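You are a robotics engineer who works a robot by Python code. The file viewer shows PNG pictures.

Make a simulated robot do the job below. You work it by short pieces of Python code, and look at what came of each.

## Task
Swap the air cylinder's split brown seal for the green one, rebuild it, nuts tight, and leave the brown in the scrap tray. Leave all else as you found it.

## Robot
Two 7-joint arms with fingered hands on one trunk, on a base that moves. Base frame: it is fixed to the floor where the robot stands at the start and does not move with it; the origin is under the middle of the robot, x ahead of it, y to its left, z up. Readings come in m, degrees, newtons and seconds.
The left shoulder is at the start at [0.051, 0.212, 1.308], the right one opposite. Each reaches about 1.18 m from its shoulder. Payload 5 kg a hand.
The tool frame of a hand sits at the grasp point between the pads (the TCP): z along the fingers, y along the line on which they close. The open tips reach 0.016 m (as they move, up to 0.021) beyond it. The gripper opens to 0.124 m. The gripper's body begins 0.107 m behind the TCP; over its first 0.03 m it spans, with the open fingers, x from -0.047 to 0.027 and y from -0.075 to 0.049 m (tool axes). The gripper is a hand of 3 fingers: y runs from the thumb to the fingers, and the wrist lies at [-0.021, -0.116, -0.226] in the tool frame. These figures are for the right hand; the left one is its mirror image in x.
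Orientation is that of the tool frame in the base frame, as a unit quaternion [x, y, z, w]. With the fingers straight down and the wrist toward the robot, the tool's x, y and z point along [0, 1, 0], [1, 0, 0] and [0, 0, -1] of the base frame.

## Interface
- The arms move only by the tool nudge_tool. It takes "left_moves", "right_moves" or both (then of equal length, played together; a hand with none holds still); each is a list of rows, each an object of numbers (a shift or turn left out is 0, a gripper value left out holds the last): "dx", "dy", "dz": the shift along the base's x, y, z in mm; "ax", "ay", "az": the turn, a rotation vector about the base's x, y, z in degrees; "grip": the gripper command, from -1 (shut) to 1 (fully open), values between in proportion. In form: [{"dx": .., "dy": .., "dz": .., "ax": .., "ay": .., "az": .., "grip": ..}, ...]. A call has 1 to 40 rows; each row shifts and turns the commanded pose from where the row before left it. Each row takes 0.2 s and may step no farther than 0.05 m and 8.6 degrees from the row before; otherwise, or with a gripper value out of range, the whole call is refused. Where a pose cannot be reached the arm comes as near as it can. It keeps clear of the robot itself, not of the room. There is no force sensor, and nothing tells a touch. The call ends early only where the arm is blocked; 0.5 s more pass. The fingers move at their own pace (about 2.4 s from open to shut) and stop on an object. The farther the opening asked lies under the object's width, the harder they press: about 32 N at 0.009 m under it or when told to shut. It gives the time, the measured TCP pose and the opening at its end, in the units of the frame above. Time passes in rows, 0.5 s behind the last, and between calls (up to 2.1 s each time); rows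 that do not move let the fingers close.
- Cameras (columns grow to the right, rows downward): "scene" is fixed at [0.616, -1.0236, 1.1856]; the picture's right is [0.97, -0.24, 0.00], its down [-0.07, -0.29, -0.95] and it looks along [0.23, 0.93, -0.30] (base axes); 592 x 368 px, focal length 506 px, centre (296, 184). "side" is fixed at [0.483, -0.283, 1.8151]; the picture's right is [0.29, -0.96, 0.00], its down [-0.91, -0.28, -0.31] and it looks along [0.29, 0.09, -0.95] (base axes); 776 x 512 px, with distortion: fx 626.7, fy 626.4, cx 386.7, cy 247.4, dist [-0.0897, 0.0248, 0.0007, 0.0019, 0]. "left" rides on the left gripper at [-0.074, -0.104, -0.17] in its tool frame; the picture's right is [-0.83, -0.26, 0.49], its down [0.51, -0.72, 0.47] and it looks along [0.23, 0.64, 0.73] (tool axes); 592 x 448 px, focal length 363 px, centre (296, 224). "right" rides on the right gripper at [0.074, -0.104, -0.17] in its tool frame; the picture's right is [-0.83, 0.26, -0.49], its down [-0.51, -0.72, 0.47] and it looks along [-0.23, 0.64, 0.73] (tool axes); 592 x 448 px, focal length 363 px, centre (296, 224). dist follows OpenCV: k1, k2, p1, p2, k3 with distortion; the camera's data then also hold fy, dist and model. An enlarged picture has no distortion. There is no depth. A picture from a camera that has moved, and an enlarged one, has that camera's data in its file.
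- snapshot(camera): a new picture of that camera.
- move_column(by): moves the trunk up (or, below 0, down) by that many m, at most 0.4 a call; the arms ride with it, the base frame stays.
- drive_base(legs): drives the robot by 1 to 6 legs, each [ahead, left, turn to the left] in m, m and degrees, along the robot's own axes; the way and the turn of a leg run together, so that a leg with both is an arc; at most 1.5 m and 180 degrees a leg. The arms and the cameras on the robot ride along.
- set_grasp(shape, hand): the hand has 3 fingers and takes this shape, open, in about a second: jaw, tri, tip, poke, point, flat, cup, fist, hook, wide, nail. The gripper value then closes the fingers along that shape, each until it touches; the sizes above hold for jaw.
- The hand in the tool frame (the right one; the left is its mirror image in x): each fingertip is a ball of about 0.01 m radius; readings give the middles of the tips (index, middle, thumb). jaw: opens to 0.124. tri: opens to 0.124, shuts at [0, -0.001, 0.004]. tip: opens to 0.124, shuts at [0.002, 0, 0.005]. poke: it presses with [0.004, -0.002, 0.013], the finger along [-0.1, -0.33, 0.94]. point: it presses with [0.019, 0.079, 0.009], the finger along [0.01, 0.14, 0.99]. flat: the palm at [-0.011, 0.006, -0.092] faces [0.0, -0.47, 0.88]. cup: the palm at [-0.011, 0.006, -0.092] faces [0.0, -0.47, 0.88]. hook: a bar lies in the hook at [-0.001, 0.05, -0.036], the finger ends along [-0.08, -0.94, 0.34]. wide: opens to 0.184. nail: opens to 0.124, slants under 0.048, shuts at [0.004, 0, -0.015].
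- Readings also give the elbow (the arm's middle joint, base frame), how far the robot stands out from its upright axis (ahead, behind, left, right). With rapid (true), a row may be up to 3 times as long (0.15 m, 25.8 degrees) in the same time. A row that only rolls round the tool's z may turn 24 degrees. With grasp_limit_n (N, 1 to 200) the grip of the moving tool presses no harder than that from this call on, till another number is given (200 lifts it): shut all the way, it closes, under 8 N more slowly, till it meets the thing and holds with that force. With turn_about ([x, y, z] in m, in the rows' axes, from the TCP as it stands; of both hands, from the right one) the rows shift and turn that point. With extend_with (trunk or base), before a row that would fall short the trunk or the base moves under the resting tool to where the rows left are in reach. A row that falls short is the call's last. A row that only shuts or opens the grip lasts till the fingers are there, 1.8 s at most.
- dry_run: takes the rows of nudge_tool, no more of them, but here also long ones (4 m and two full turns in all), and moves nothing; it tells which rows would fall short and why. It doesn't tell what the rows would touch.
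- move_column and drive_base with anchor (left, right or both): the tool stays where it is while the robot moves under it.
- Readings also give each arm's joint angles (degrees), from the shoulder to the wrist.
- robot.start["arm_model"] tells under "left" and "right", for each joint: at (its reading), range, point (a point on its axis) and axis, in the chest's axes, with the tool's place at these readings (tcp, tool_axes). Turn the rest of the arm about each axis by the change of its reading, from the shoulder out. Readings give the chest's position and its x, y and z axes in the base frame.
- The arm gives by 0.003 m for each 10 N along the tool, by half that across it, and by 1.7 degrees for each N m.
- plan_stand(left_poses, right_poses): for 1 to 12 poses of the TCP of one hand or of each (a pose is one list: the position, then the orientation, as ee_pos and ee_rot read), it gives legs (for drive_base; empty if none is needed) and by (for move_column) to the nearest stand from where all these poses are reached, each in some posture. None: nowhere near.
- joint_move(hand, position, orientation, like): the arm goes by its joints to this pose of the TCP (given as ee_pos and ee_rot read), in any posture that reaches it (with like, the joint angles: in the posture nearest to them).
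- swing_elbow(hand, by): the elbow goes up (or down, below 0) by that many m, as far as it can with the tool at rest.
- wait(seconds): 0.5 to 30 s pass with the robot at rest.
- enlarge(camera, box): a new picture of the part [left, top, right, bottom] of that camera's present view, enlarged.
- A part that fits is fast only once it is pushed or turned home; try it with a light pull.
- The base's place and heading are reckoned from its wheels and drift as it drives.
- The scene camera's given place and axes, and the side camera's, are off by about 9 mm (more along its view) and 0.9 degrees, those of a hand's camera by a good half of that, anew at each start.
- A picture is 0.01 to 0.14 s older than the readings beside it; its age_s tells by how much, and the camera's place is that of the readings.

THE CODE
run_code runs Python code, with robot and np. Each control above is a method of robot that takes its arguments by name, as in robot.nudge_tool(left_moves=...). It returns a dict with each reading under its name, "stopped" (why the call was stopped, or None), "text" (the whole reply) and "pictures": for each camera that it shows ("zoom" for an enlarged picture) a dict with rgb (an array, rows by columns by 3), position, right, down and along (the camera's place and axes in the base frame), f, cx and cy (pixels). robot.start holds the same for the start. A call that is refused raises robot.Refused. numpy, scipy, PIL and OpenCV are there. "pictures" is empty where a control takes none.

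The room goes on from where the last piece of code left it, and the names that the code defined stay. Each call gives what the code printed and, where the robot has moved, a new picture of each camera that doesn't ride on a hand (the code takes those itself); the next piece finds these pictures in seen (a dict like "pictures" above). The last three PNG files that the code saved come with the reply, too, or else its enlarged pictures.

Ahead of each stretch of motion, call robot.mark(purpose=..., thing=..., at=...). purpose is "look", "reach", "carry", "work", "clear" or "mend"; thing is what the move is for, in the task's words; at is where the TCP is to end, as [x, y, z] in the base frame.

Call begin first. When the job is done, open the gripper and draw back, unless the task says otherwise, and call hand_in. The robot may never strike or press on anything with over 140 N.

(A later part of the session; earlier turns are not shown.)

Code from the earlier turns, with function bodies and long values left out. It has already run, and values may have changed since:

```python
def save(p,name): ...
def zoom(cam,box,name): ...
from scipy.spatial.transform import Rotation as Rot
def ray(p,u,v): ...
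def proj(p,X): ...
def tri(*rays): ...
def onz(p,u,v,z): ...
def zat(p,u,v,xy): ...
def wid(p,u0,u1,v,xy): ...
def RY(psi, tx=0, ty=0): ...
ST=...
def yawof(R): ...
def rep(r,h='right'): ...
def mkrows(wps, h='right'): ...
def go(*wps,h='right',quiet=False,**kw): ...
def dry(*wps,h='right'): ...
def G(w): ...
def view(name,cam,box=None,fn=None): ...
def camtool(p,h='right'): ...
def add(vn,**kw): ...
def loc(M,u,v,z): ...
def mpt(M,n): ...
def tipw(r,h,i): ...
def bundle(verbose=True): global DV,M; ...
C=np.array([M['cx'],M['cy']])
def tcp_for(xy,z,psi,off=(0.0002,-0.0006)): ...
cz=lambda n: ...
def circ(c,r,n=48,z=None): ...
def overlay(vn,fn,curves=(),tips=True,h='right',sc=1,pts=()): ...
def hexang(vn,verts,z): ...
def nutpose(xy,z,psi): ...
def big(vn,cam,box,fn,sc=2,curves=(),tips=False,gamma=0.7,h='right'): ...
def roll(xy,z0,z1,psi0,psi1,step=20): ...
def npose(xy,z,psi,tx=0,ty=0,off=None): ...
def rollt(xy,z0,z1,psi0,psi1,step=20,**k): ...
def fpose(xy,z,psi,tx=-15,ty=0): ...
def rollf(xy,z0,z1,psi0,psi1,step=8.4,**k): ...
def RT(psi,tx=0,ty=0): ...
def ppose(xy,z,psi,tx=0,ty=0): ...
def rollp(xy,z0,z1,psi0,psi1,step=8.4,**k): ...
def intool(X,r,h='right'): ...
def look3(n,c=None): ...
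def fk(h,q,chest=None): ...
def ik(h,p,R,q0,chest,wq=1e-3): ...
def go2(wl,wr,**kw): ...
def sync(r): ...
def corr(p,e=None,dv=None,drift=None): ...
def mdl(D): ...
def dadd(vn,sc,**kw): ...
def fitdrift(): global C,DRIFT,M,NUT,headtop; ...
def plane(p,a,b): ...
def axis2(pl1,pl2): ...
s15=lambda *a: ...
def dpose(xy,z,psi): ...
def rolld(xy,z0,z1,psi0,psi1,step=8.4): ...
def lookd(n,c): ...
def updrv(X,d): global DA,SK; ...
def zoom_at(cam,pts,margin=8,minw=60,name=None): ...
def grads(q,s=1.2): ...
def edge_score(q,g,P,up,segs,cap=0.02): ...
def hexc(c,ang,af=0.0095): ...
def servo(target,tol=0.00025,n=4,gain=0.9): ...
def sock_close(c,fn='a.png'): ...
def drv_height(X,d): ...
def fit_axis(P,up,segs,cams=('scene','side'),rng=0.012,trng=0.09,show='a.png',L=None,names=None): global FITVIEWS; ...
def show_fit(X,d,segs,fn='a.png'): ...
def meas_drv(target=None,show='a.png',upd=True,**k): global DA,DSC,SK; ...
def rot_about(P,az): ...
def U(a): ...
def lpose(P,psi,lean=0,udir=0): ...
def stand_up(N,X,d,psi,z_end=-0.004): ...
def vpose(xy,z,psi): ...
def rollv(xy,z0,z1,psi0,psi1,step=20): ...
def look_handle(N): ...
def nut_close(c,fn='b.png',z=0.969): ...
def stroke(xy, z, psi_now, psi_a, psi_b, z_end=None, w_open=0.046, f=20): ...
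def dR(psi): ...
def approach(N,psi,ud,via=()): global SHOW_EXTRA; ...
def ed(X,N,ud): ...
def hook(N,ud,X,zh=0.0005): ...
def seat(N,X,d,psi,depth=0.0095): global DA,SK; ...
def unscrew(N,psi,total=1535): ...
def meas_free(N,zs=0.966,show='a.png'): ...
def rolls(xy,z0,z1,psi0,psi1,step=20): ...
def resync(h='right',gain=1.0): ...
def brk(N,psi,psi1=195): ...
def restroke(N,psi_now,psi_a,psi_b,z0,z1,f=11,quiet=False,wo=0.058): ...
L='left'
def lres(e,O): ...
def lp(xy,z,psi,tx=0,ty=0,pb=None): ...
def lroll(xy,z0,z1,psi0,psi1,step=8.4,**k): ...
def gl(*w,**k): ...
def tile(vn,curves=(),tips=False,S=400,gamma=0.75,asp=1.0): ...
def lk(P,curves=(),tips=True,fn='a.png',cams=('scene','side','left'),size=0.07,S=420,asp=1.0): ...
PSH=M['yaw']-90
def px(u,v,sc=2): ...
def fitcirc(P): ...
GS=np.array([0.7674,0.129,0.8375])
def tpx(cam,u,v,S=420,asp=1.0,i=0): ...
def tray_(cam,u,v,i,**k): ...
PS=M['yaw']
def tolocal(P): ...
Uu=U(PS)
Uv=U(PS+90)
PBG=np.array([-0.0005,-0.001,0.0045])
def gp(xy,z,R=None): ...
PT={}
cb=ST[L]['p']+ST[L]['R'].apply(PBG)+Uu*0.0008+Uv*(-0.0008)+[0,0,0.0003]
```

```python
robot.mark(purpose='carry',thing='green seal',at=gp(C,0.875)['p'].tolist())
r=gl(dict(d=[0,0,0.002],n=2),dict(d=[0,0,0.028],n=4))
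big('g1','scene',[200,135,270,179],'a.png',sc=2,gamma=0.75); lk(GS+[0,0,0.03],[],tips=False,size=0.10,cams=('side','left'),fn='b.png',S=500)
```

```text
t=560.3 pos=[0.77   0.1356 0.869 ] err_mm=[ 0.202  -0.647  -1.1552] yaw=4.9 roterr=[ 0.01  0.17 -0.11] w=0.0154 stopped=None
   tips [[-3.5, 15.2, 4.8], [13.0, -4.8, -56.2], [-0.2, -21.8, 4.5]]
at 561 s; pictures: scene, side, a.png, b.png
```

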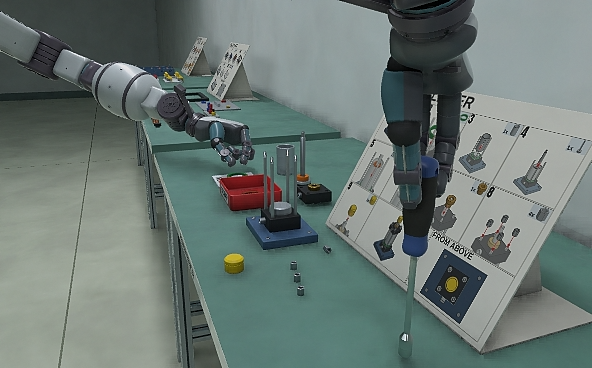

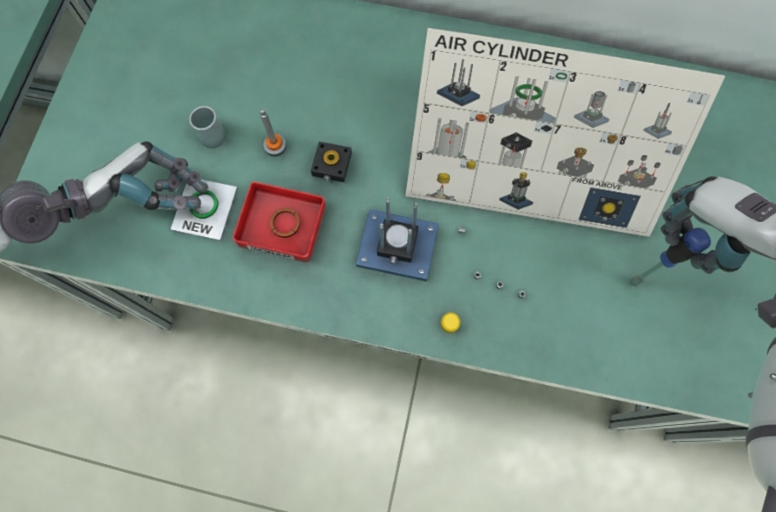

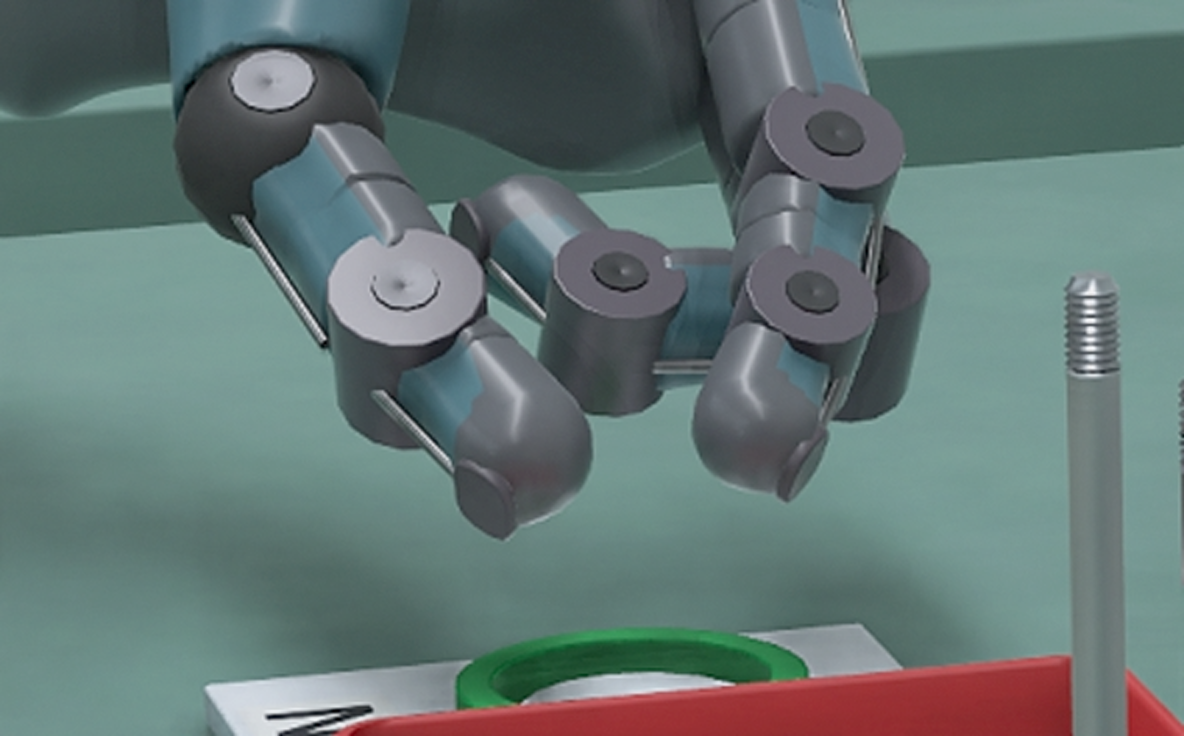

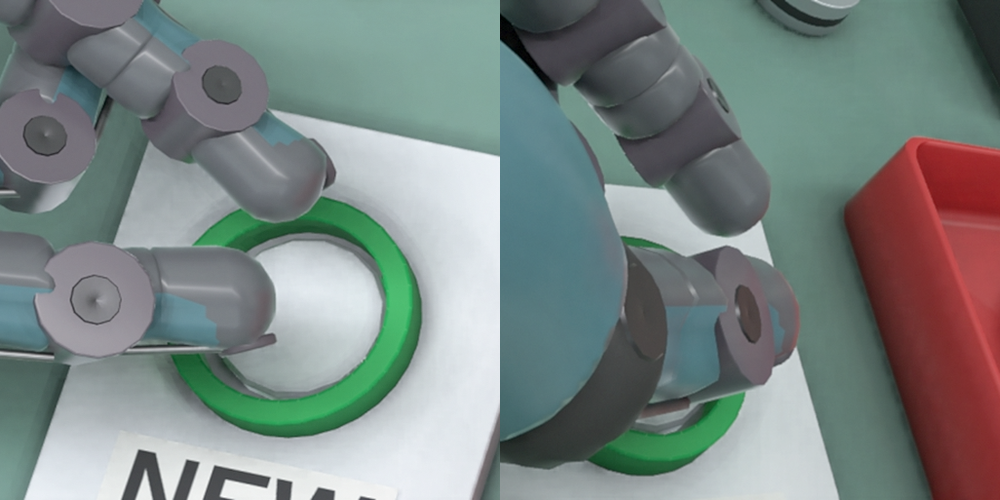

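```python
robot.mark(purpose='mend',thing='green seal',at=gp(cb,cb[2]-0.0025)['p'].tolist())
RG=Rot.from_rotvec(Uv*1.2,degrees=True)*RT(PS,0,-62)
cb2=cb-Uu*0.0023-Uv*0.0012+[0,0,-0.0024]
r=gl(dict(**gp(cb2,cb2[2]+0.022),g=G(0.054),n=4),dict(**gp(cb2,cb2[2]+0.004),n=3),dict(**gp(cb2,cb2[2]),n=2))
big('g1','scene',[200,145,270,189],'a.png',sc=2,gamma=0.75); big('g2','side',[155,155,255,238],'b.png',sc=2,gamma=0.85)
```

```text
t=562.9 pos=[0.7681 0.1337 0.8391] err_mm=[ 0.4789 -1.1501  1.3502] yaw=5.0 roterr=[-0.03 -0.2  -0.07] w=0.0511 stopped=None
   tips [[-0.4, 36.6, 4.8], [13.0, -4.8, -56.2], [-0.2, -37.5, 3.9]]
at 563 s; pictures: scene, side, a.png, b.png
```

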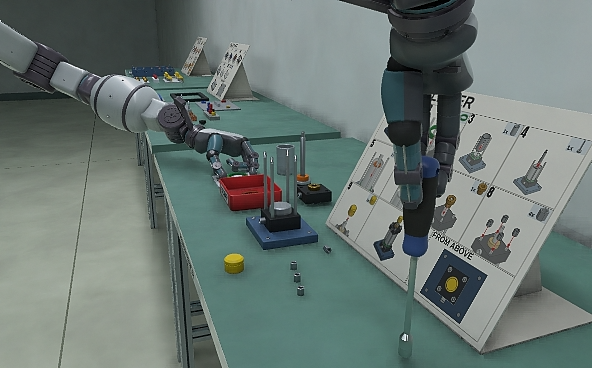

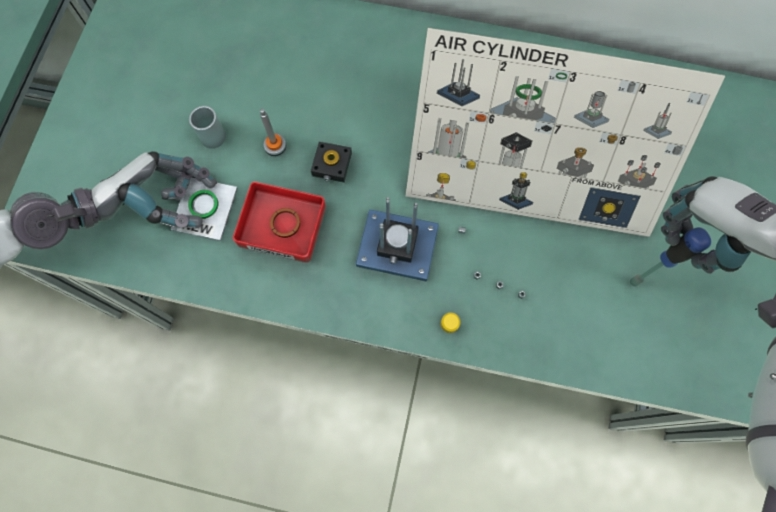

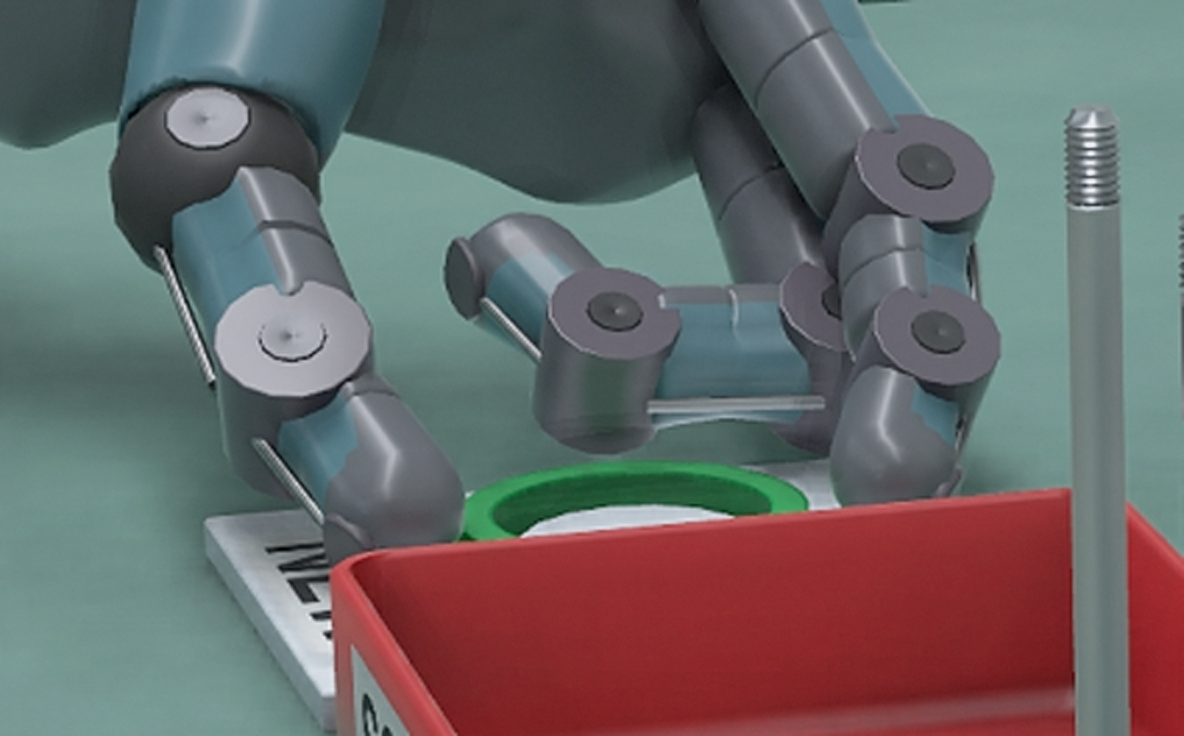

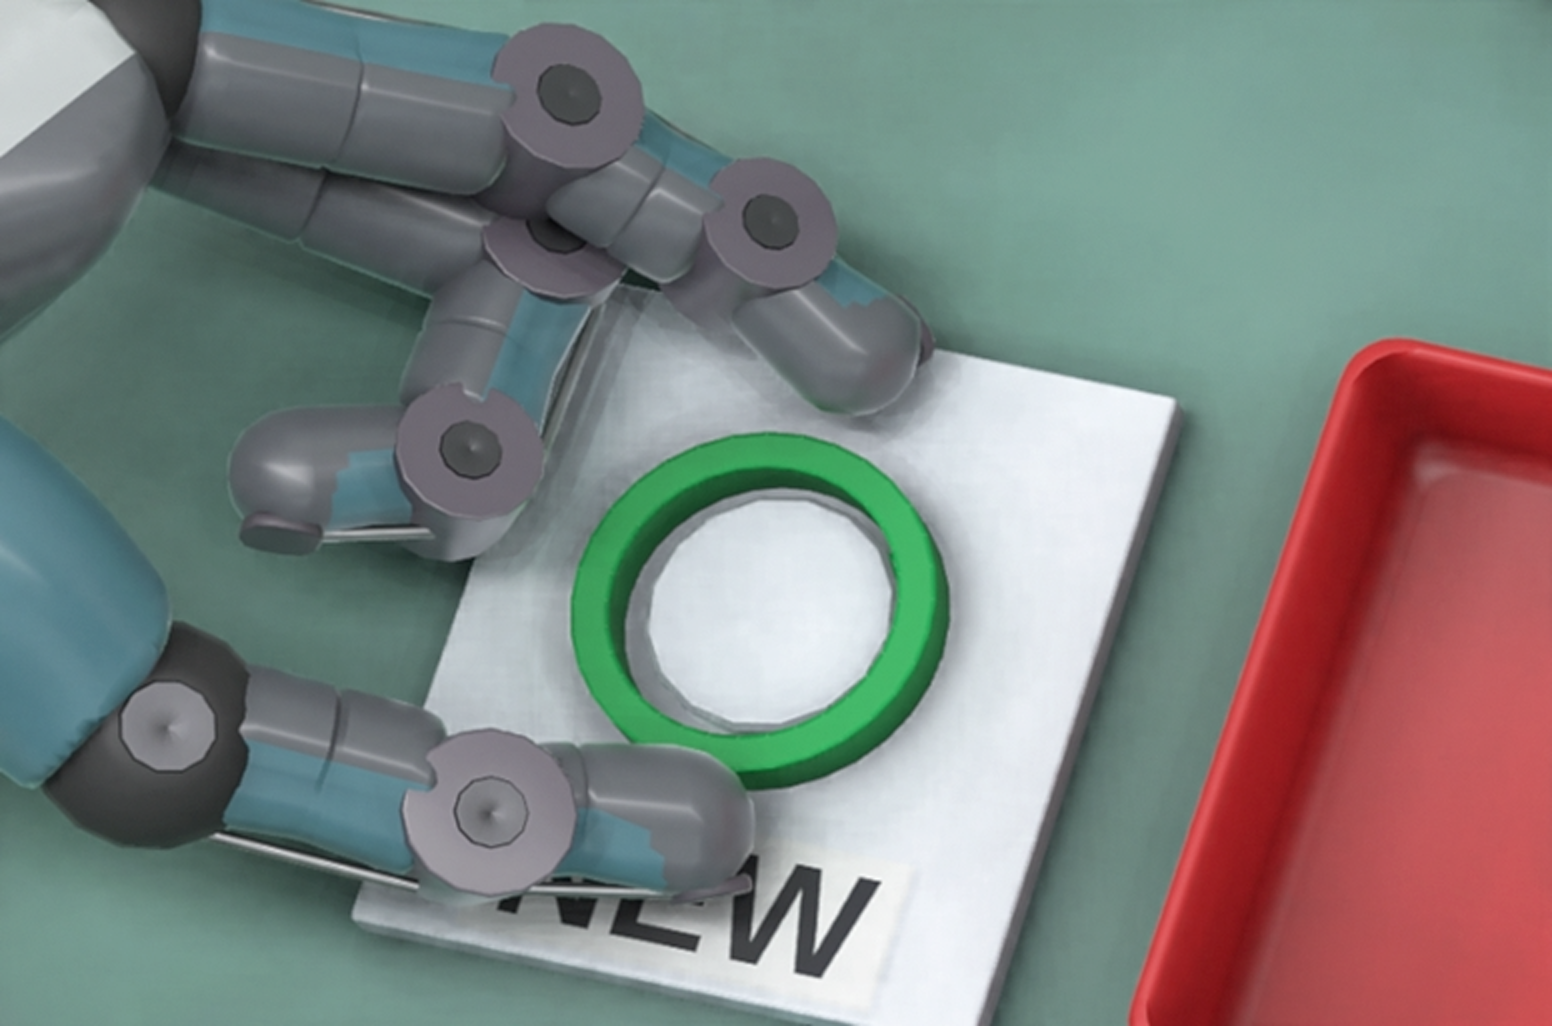

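```python
qa=cz('g1'); qb=cz('g2'); RC0=PT['ring c']
for nm,a,b in [('ring c',(633,511),(755,600)),('thIP',(292,337),(492,813)),('ixDIP',(937,332),(770,222)),('midDIP',(614,311),(470,450))]:
    X,e=tri(ray(qa,*px(*a)),ray(qb,*px(*b))); d=X-RC0; print(nm,X,(np.array([d@Uu,d@Uv,d[2]])*1000).round(1),e,(ST[L]['R'].inv().apply(X-ST[L]['p'])*1000).round(1))
```

```text
ring c [0.7662 0.1304 0.8378] [-0.1  1.4 -0.1] [0.6, 0.6] [-2.1 -1.8  3.8]
thIP [0.7197 0.1409 0.864 ] [-45.5  16.   26.1] [0.6, 0.6] [-17.5 -47.7 -20.9]
ixDIP [0.8128 0.1412 0.8586] [47.2  8.1 20.7] [0.6, 0.6] [-18.1  45.1 -12.3]
midDIP [0.7692 0.1676 0.8576] [ 6.2 38.3 19.7] [0.6, 0.6] [ -2.4   4.1 -38.1]
at 563 s; pictures: none, as the robot has not moved
```

```python
RG=Rot.from_rotvec(Uv*2.2,degrees=True)*RT(PS,0,-62)
cb3=cb2+Uv*0.0018+[0,0,-0.0007]
r=gl(dict(**gp(cb3,cb3[2]),n=2),dict(g=-1),dict(n=1),grasp_limit_n=10)
big('g1','scene',[200,145,270,189],'a.png',sc=2,gamma=0.75); big('g2','side',[155,155,255,238],'b.png',sc=2,gamma=0.85)
```

```text
t=564.8 pos=[0.7681 0.137  0.84  ] err_mm=[0.6087 0.3543 2.9685] yaw=5.1 roterr=[-0.24 -0.36  0.09] w=0.0422 stopped=None
   tips [[-1.6, 31.2, 5.2], [13.0, -4.7, -62.3], [-1.6, -30.6, 2.8]]
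at 565 s; pictures: scene, side, a.png, b.png
```

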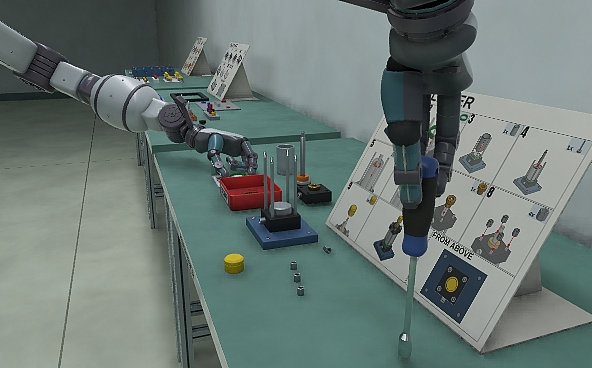

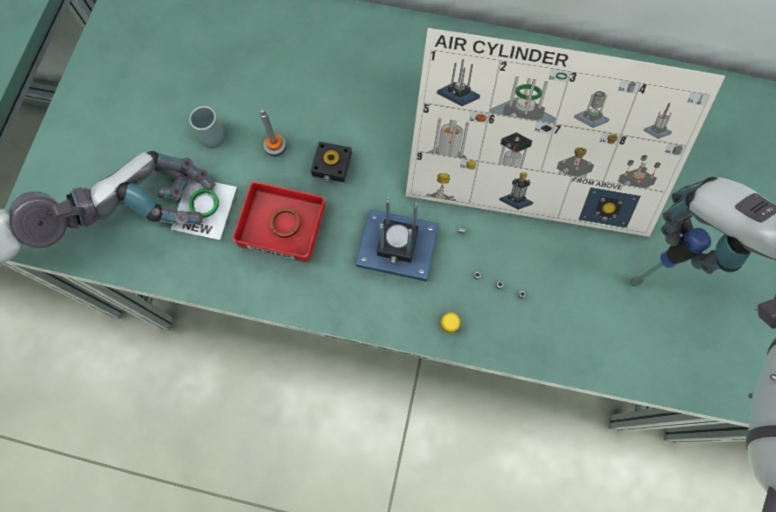

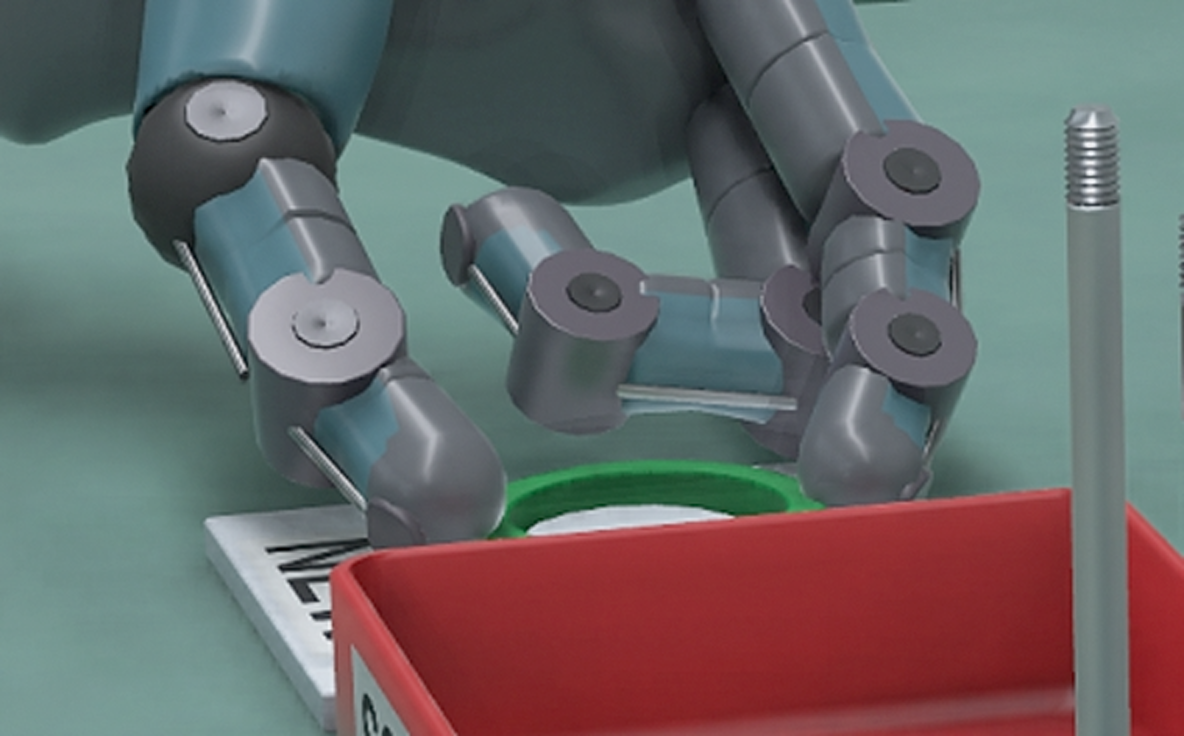

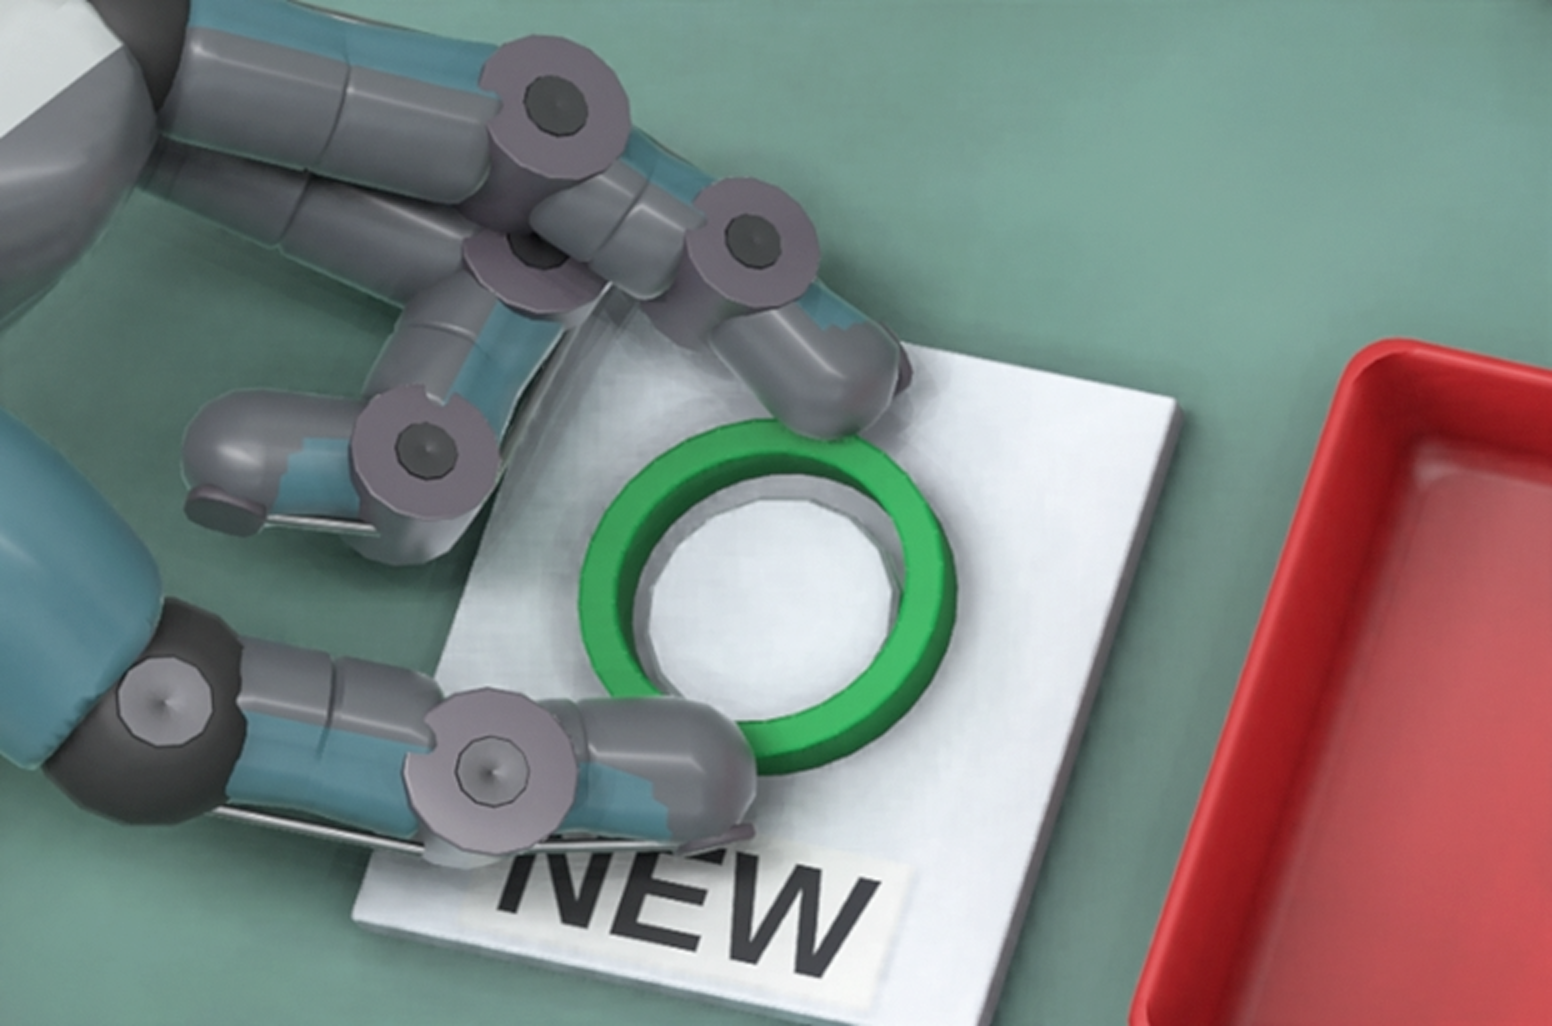

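```python
r=gl(dict(g=-1,n=1),dict(n=3),grasp_limit_n=4)
big('g1','scene',[200,145,270,189],'a.png',sc=2,gamma=0.75); big('g2','side',[155,155,255,238],'b.png',sc=2,gamma=0.85)
```

```text
t=566.1 pos=[0.7683 0.137  0.8398] err_mm=[0.8087 0.3543 2.7685] yaw=5.0 roterr=[-0.25 -0.22  0.01] w=0.0438 stopped=None
   tips [[-1.6, 31.2, 5.2], [14.1, -2.8, -67.7], [-1.0, -32.4, 4.4]]
at 566 s; pictures: scene, side, a.png, b.png
```

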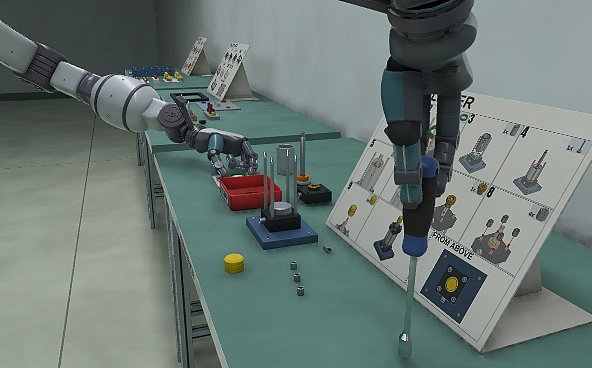

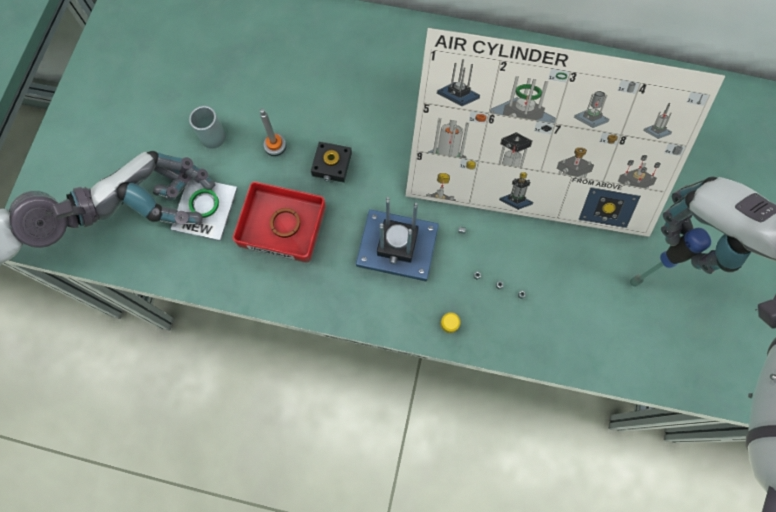

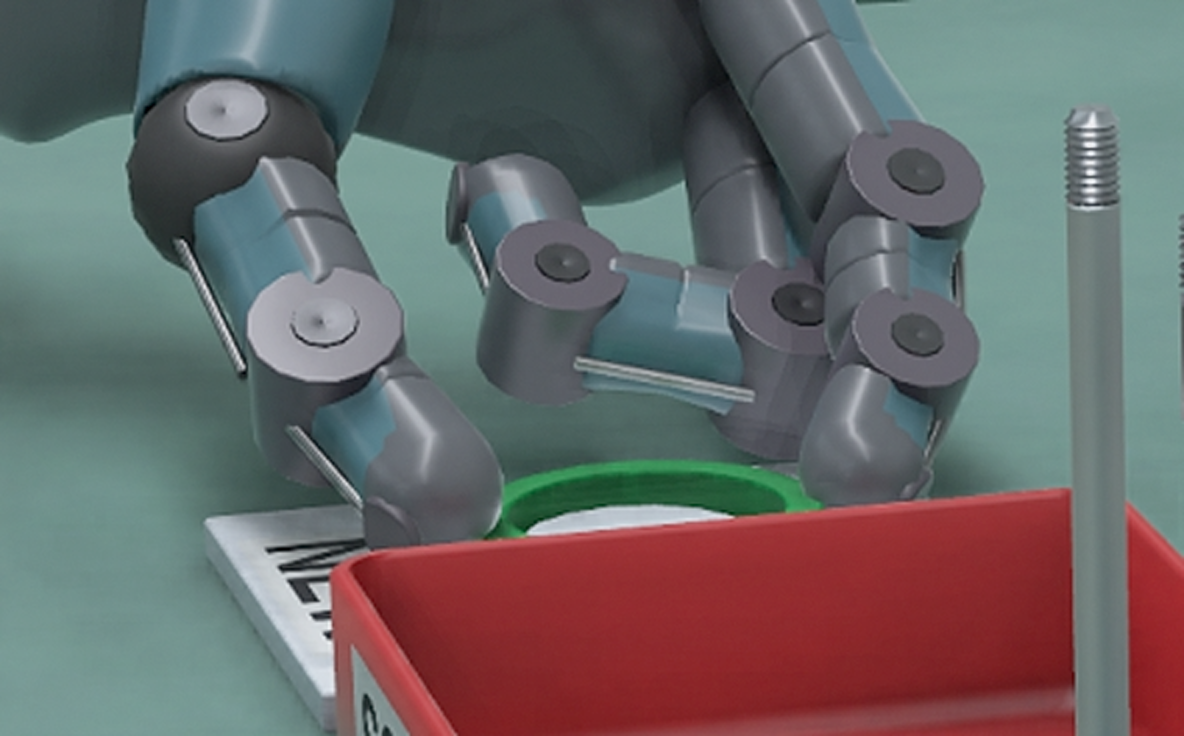

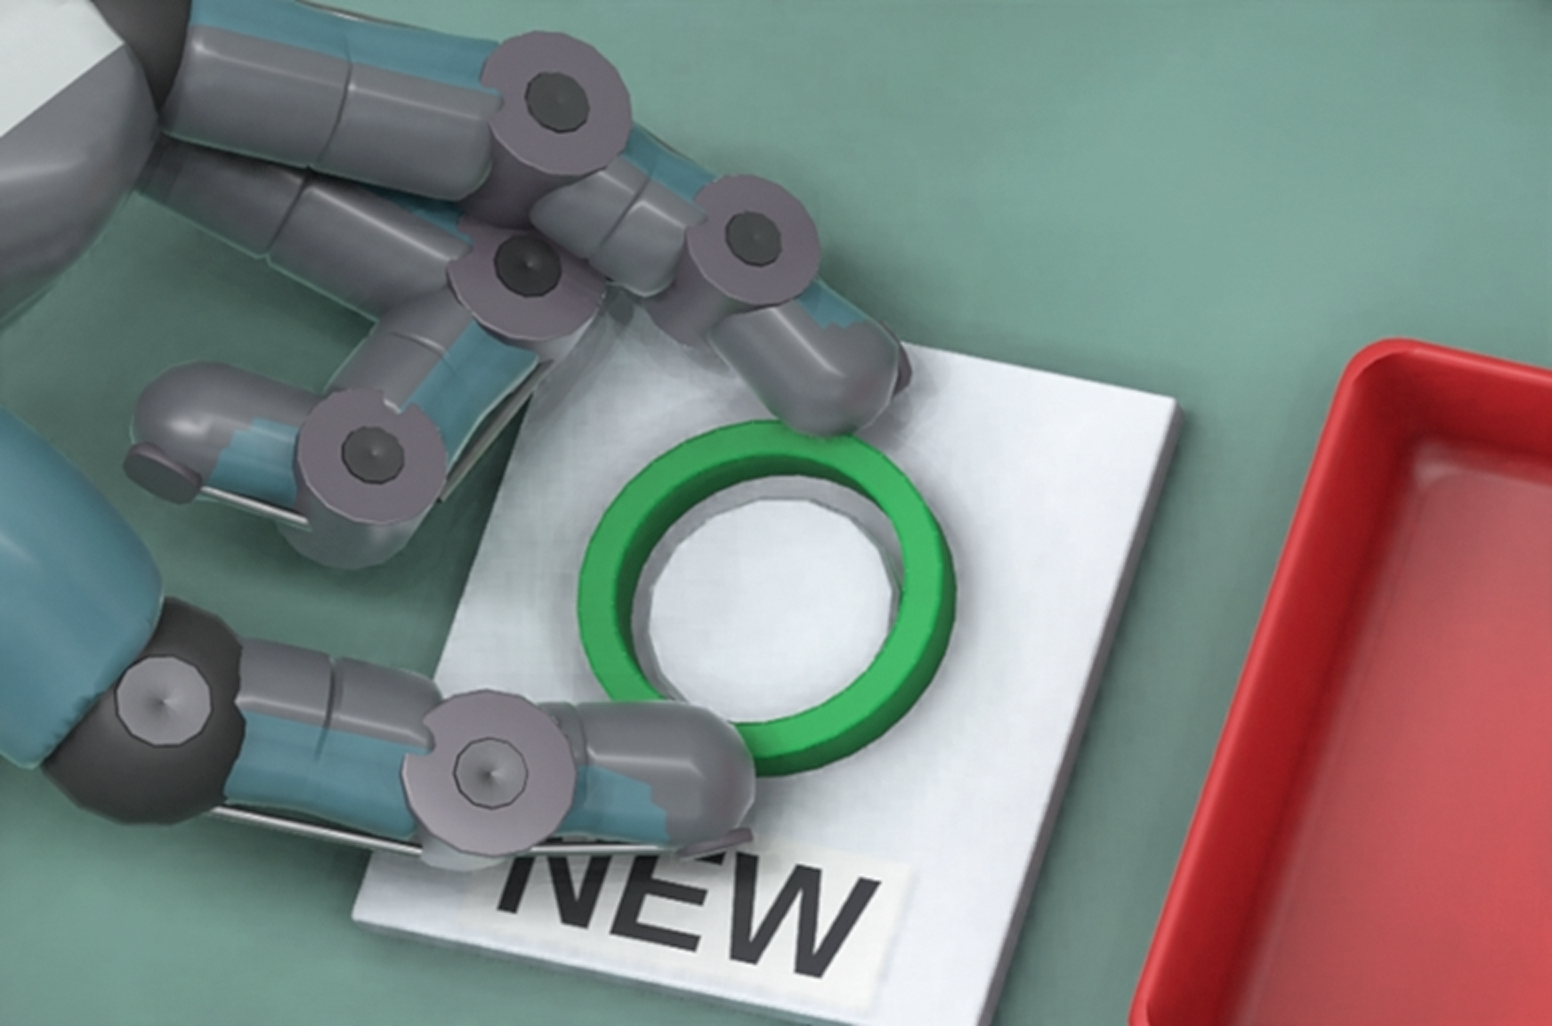

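```python
GS=np.array([0.7664,0.1289,0.8379])+Uu*0.0018
robot.mark(purpose='mend',thing='green seal',at=[GS[0],GS[1],0.845])
r=gl(dict(d=[0,0,0.004],g=G(0.058),n=2),dict(d=[0,0,0.025]),dict(p=[GS[0],GS[1]+0.002,0.895],R=RY(PSH),g=1))
r=robot.set_grasp(shape='tri',hand='left'); ST[L]['g']=1
r=gl(dict(p=[GS[0],GS[1]+0.002,0.872],g=G(0.056),n=7),dict(p=[GS[0],GS[1]+0.002,0.851],n=3))
big('g1','scene',[200,140,270,184],'a.png',sc=2,gamma=0.75); big('g2','side',[155,160,255,243],'b.png',sc=2,gamma=0.85); lk(GS,[],tips=False,size=0.10,cams=('left',),fn='c.png',S=600)
```

```text
t=569.7 pos=[0.7698 0.1308 0.8949] err_mm=[ 1.607  -0.2583 -0.1   ] yaw=-85.1 roterr=[ 0.47 -0.21 -0.12] w=0.1152 stopped=None
   tips [[0.0, 70.8, 3.0], [13.2, -4.8, -56.7], [0.7, -72.1, 2.6]]
t=573.4 pos=[0.7691 0.1316 0.8505] err_mm=[ 0.907   0.5417 -0.5   ] yaw=-84.7 roterr=[0.23 0.01 0.23] w=0.0559 stopped=None
   tips [[-12.2, 37.9, 4.5], [13.1, 37.7, 4.7], [0.3, -38.9, 4.4]]
at 573 s; pictures: scene, side, a.png, b.png, c.png
```

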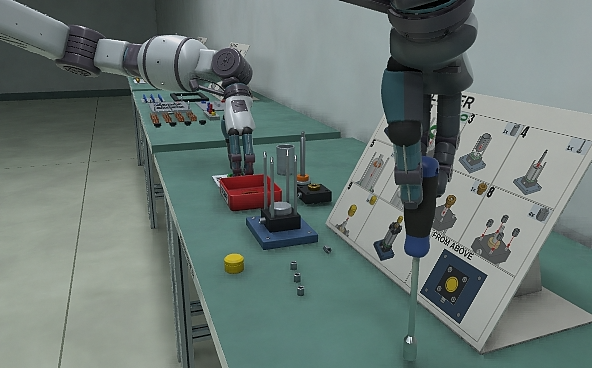

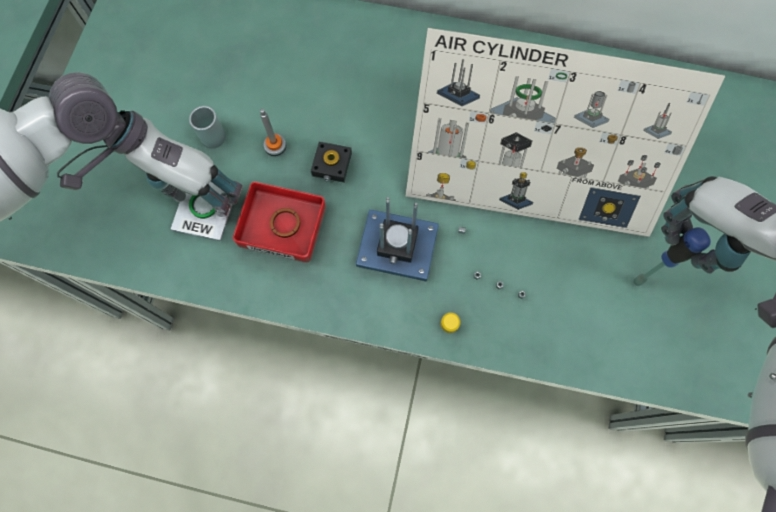

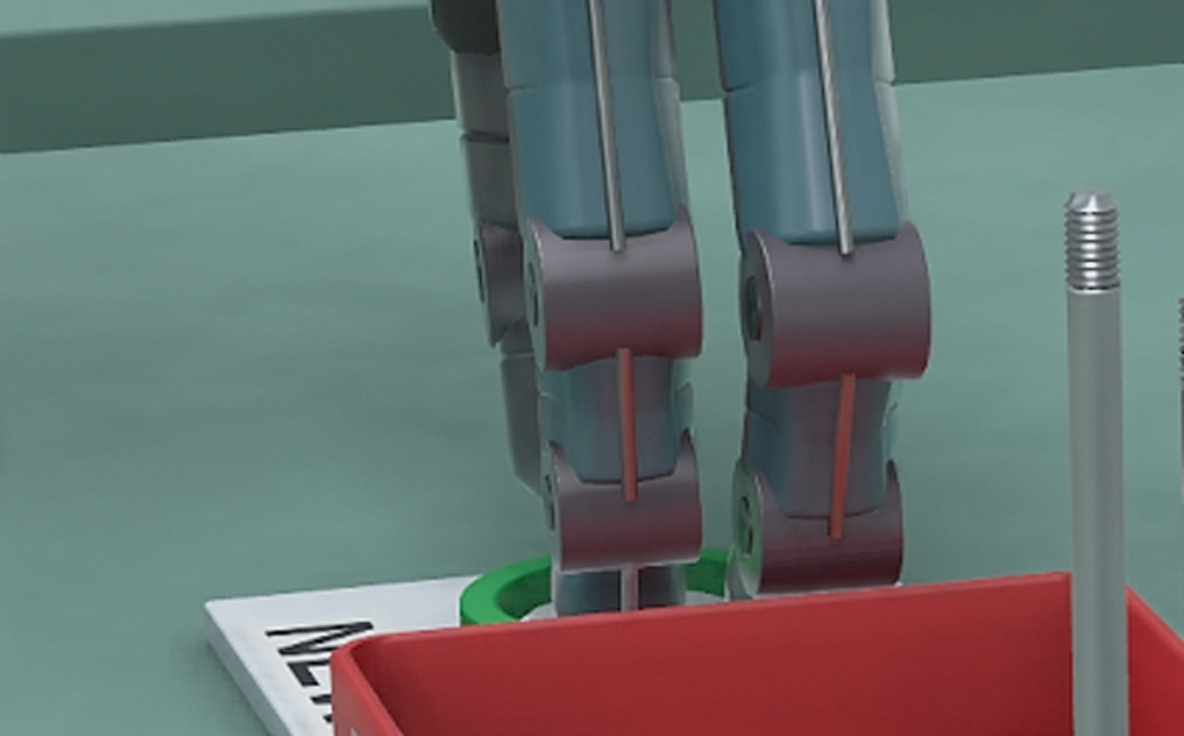

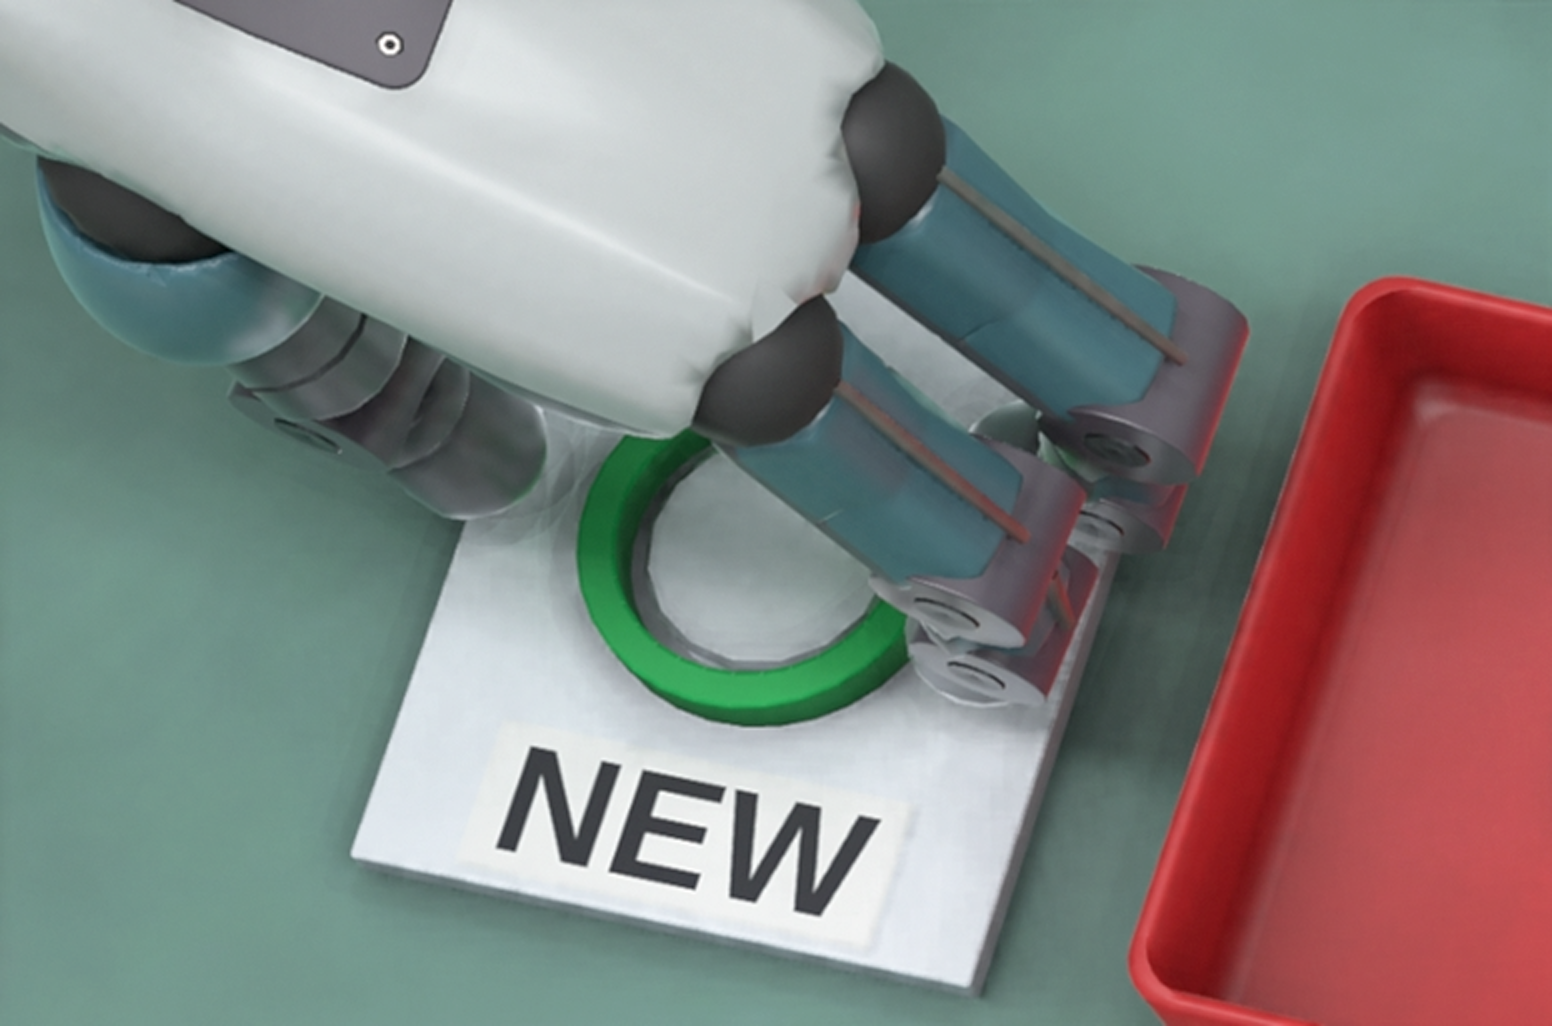

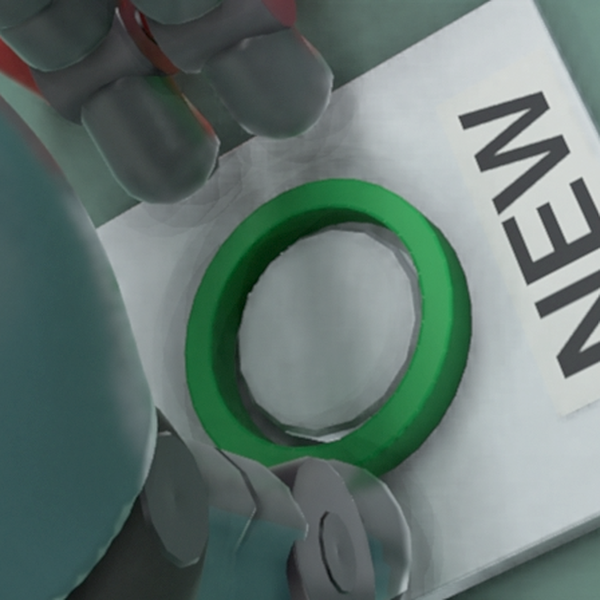

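```python
qa=cz('g1'); qb=cz('g2')
for nm,a,b in [('ixDIP',(549,502),(976,681)),('ixPIP',(531,295),(946,618)),('midDIP',(744,525),(1096,523)),('thIP',(480,277),(307,437))]:
    X,e=tri(ray(qa,*px(*a)),ray(qb,*px(*b))); d=X-RC0; print(nm,X,(np.array([d@Uu,d@Uv,d[2]])*1000).round(1),e,(ST[L]['R'].inv().apply(X-ST[L]['p'])*1000).round(1))
# reference: the grip on the head
q1=cz('h1'); q2=cz('h2'); P0=np.array([C[0],C[1]+0.0008,1.0455]); R0_=RY(PSH)
for nm,a,b in [('ixDIP',(506,290),(1330,648)),('midDIP',(724,318),(1437,527))]:
    X,e=tri(ray(q1,*px(*a)),ray(q2,*px(*b))); print(nm,(R0_.inv().apply(X-P0)*1000).round(1),e)
for nm,a,xy in [('ix nail',(585,507),(-0.012,0.039)),('mid nail',(765,492),(0.012,0.039))]:
    X=zat(q1,*px(*a),(P0+R0_.apply([xy[0],xy[1],0]))[:2]); print(nm,(R0_.inv().apply(X-P0)*1000).round(1))
print(onz(qb,*px(762,540),0.8379)-RC0)
```

```text
ixDIP [0.7484 0.0821 0.8659] [-22. -45.  28.] [0.1, 0.1] [-24.   47.  -14.9]
ixPIP [0.7467 0.0772 0.8965] [-24.3 -49.8  58.6] [0.3, 0.3] [-26.2  51.8 -45.5]
midDIP [0.7749 0.0766 0.8625] [  3.8 -52.9  24.6] [0.6, 0.6] [  1.9  54.8 -11.5]
thIP [0.7514 0.1777 0.874 ] [-10.7  49.9  36.1] [0.6, 0.6] [-12.7 -48.  -23. ]
ixDIP [-23.6  44.  -13.3] [0.1, 0.1]
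midDIP [-4.6 50.8 -7.7] [6.3, 6.3]
ix nail [-12.4  38.9  14.6]
mid nail [11.  38.7 14.1]
[0.0005 0.0003 0.    ]
at 573 s; pictures: none, as the robot has not moved
```

```python
r=gl(dict(d=-Uu*0.0014+[0,0,-0.005]),dict(d=[0,0,-0.0032],n=2),dict(g=-1),dict(n=2),grasp_limit_n=5)
big('g1','scene',[200,140,270,184],'a.png',sc=2,gamma=0.75); lk(GS,[],tips=False,size=0.10,cams=('side','left',),fn='c.png',S=600)
```

```text
t=575.2 pos=[0.7662 0.1325 0.8437] err_mm=[-0.5984  1.5648  0.9   ] yaw=-84.7 roterr=[0.23 0.01 0.23] w=0.0407 stopped=None
   tips [[-13.8, 29.3, 5.3], [13.0, 30.0, 5.1], [-0.2, -32.9, 4.1]]
at 575 s; pictures: scene, side, a.png, c.png
```

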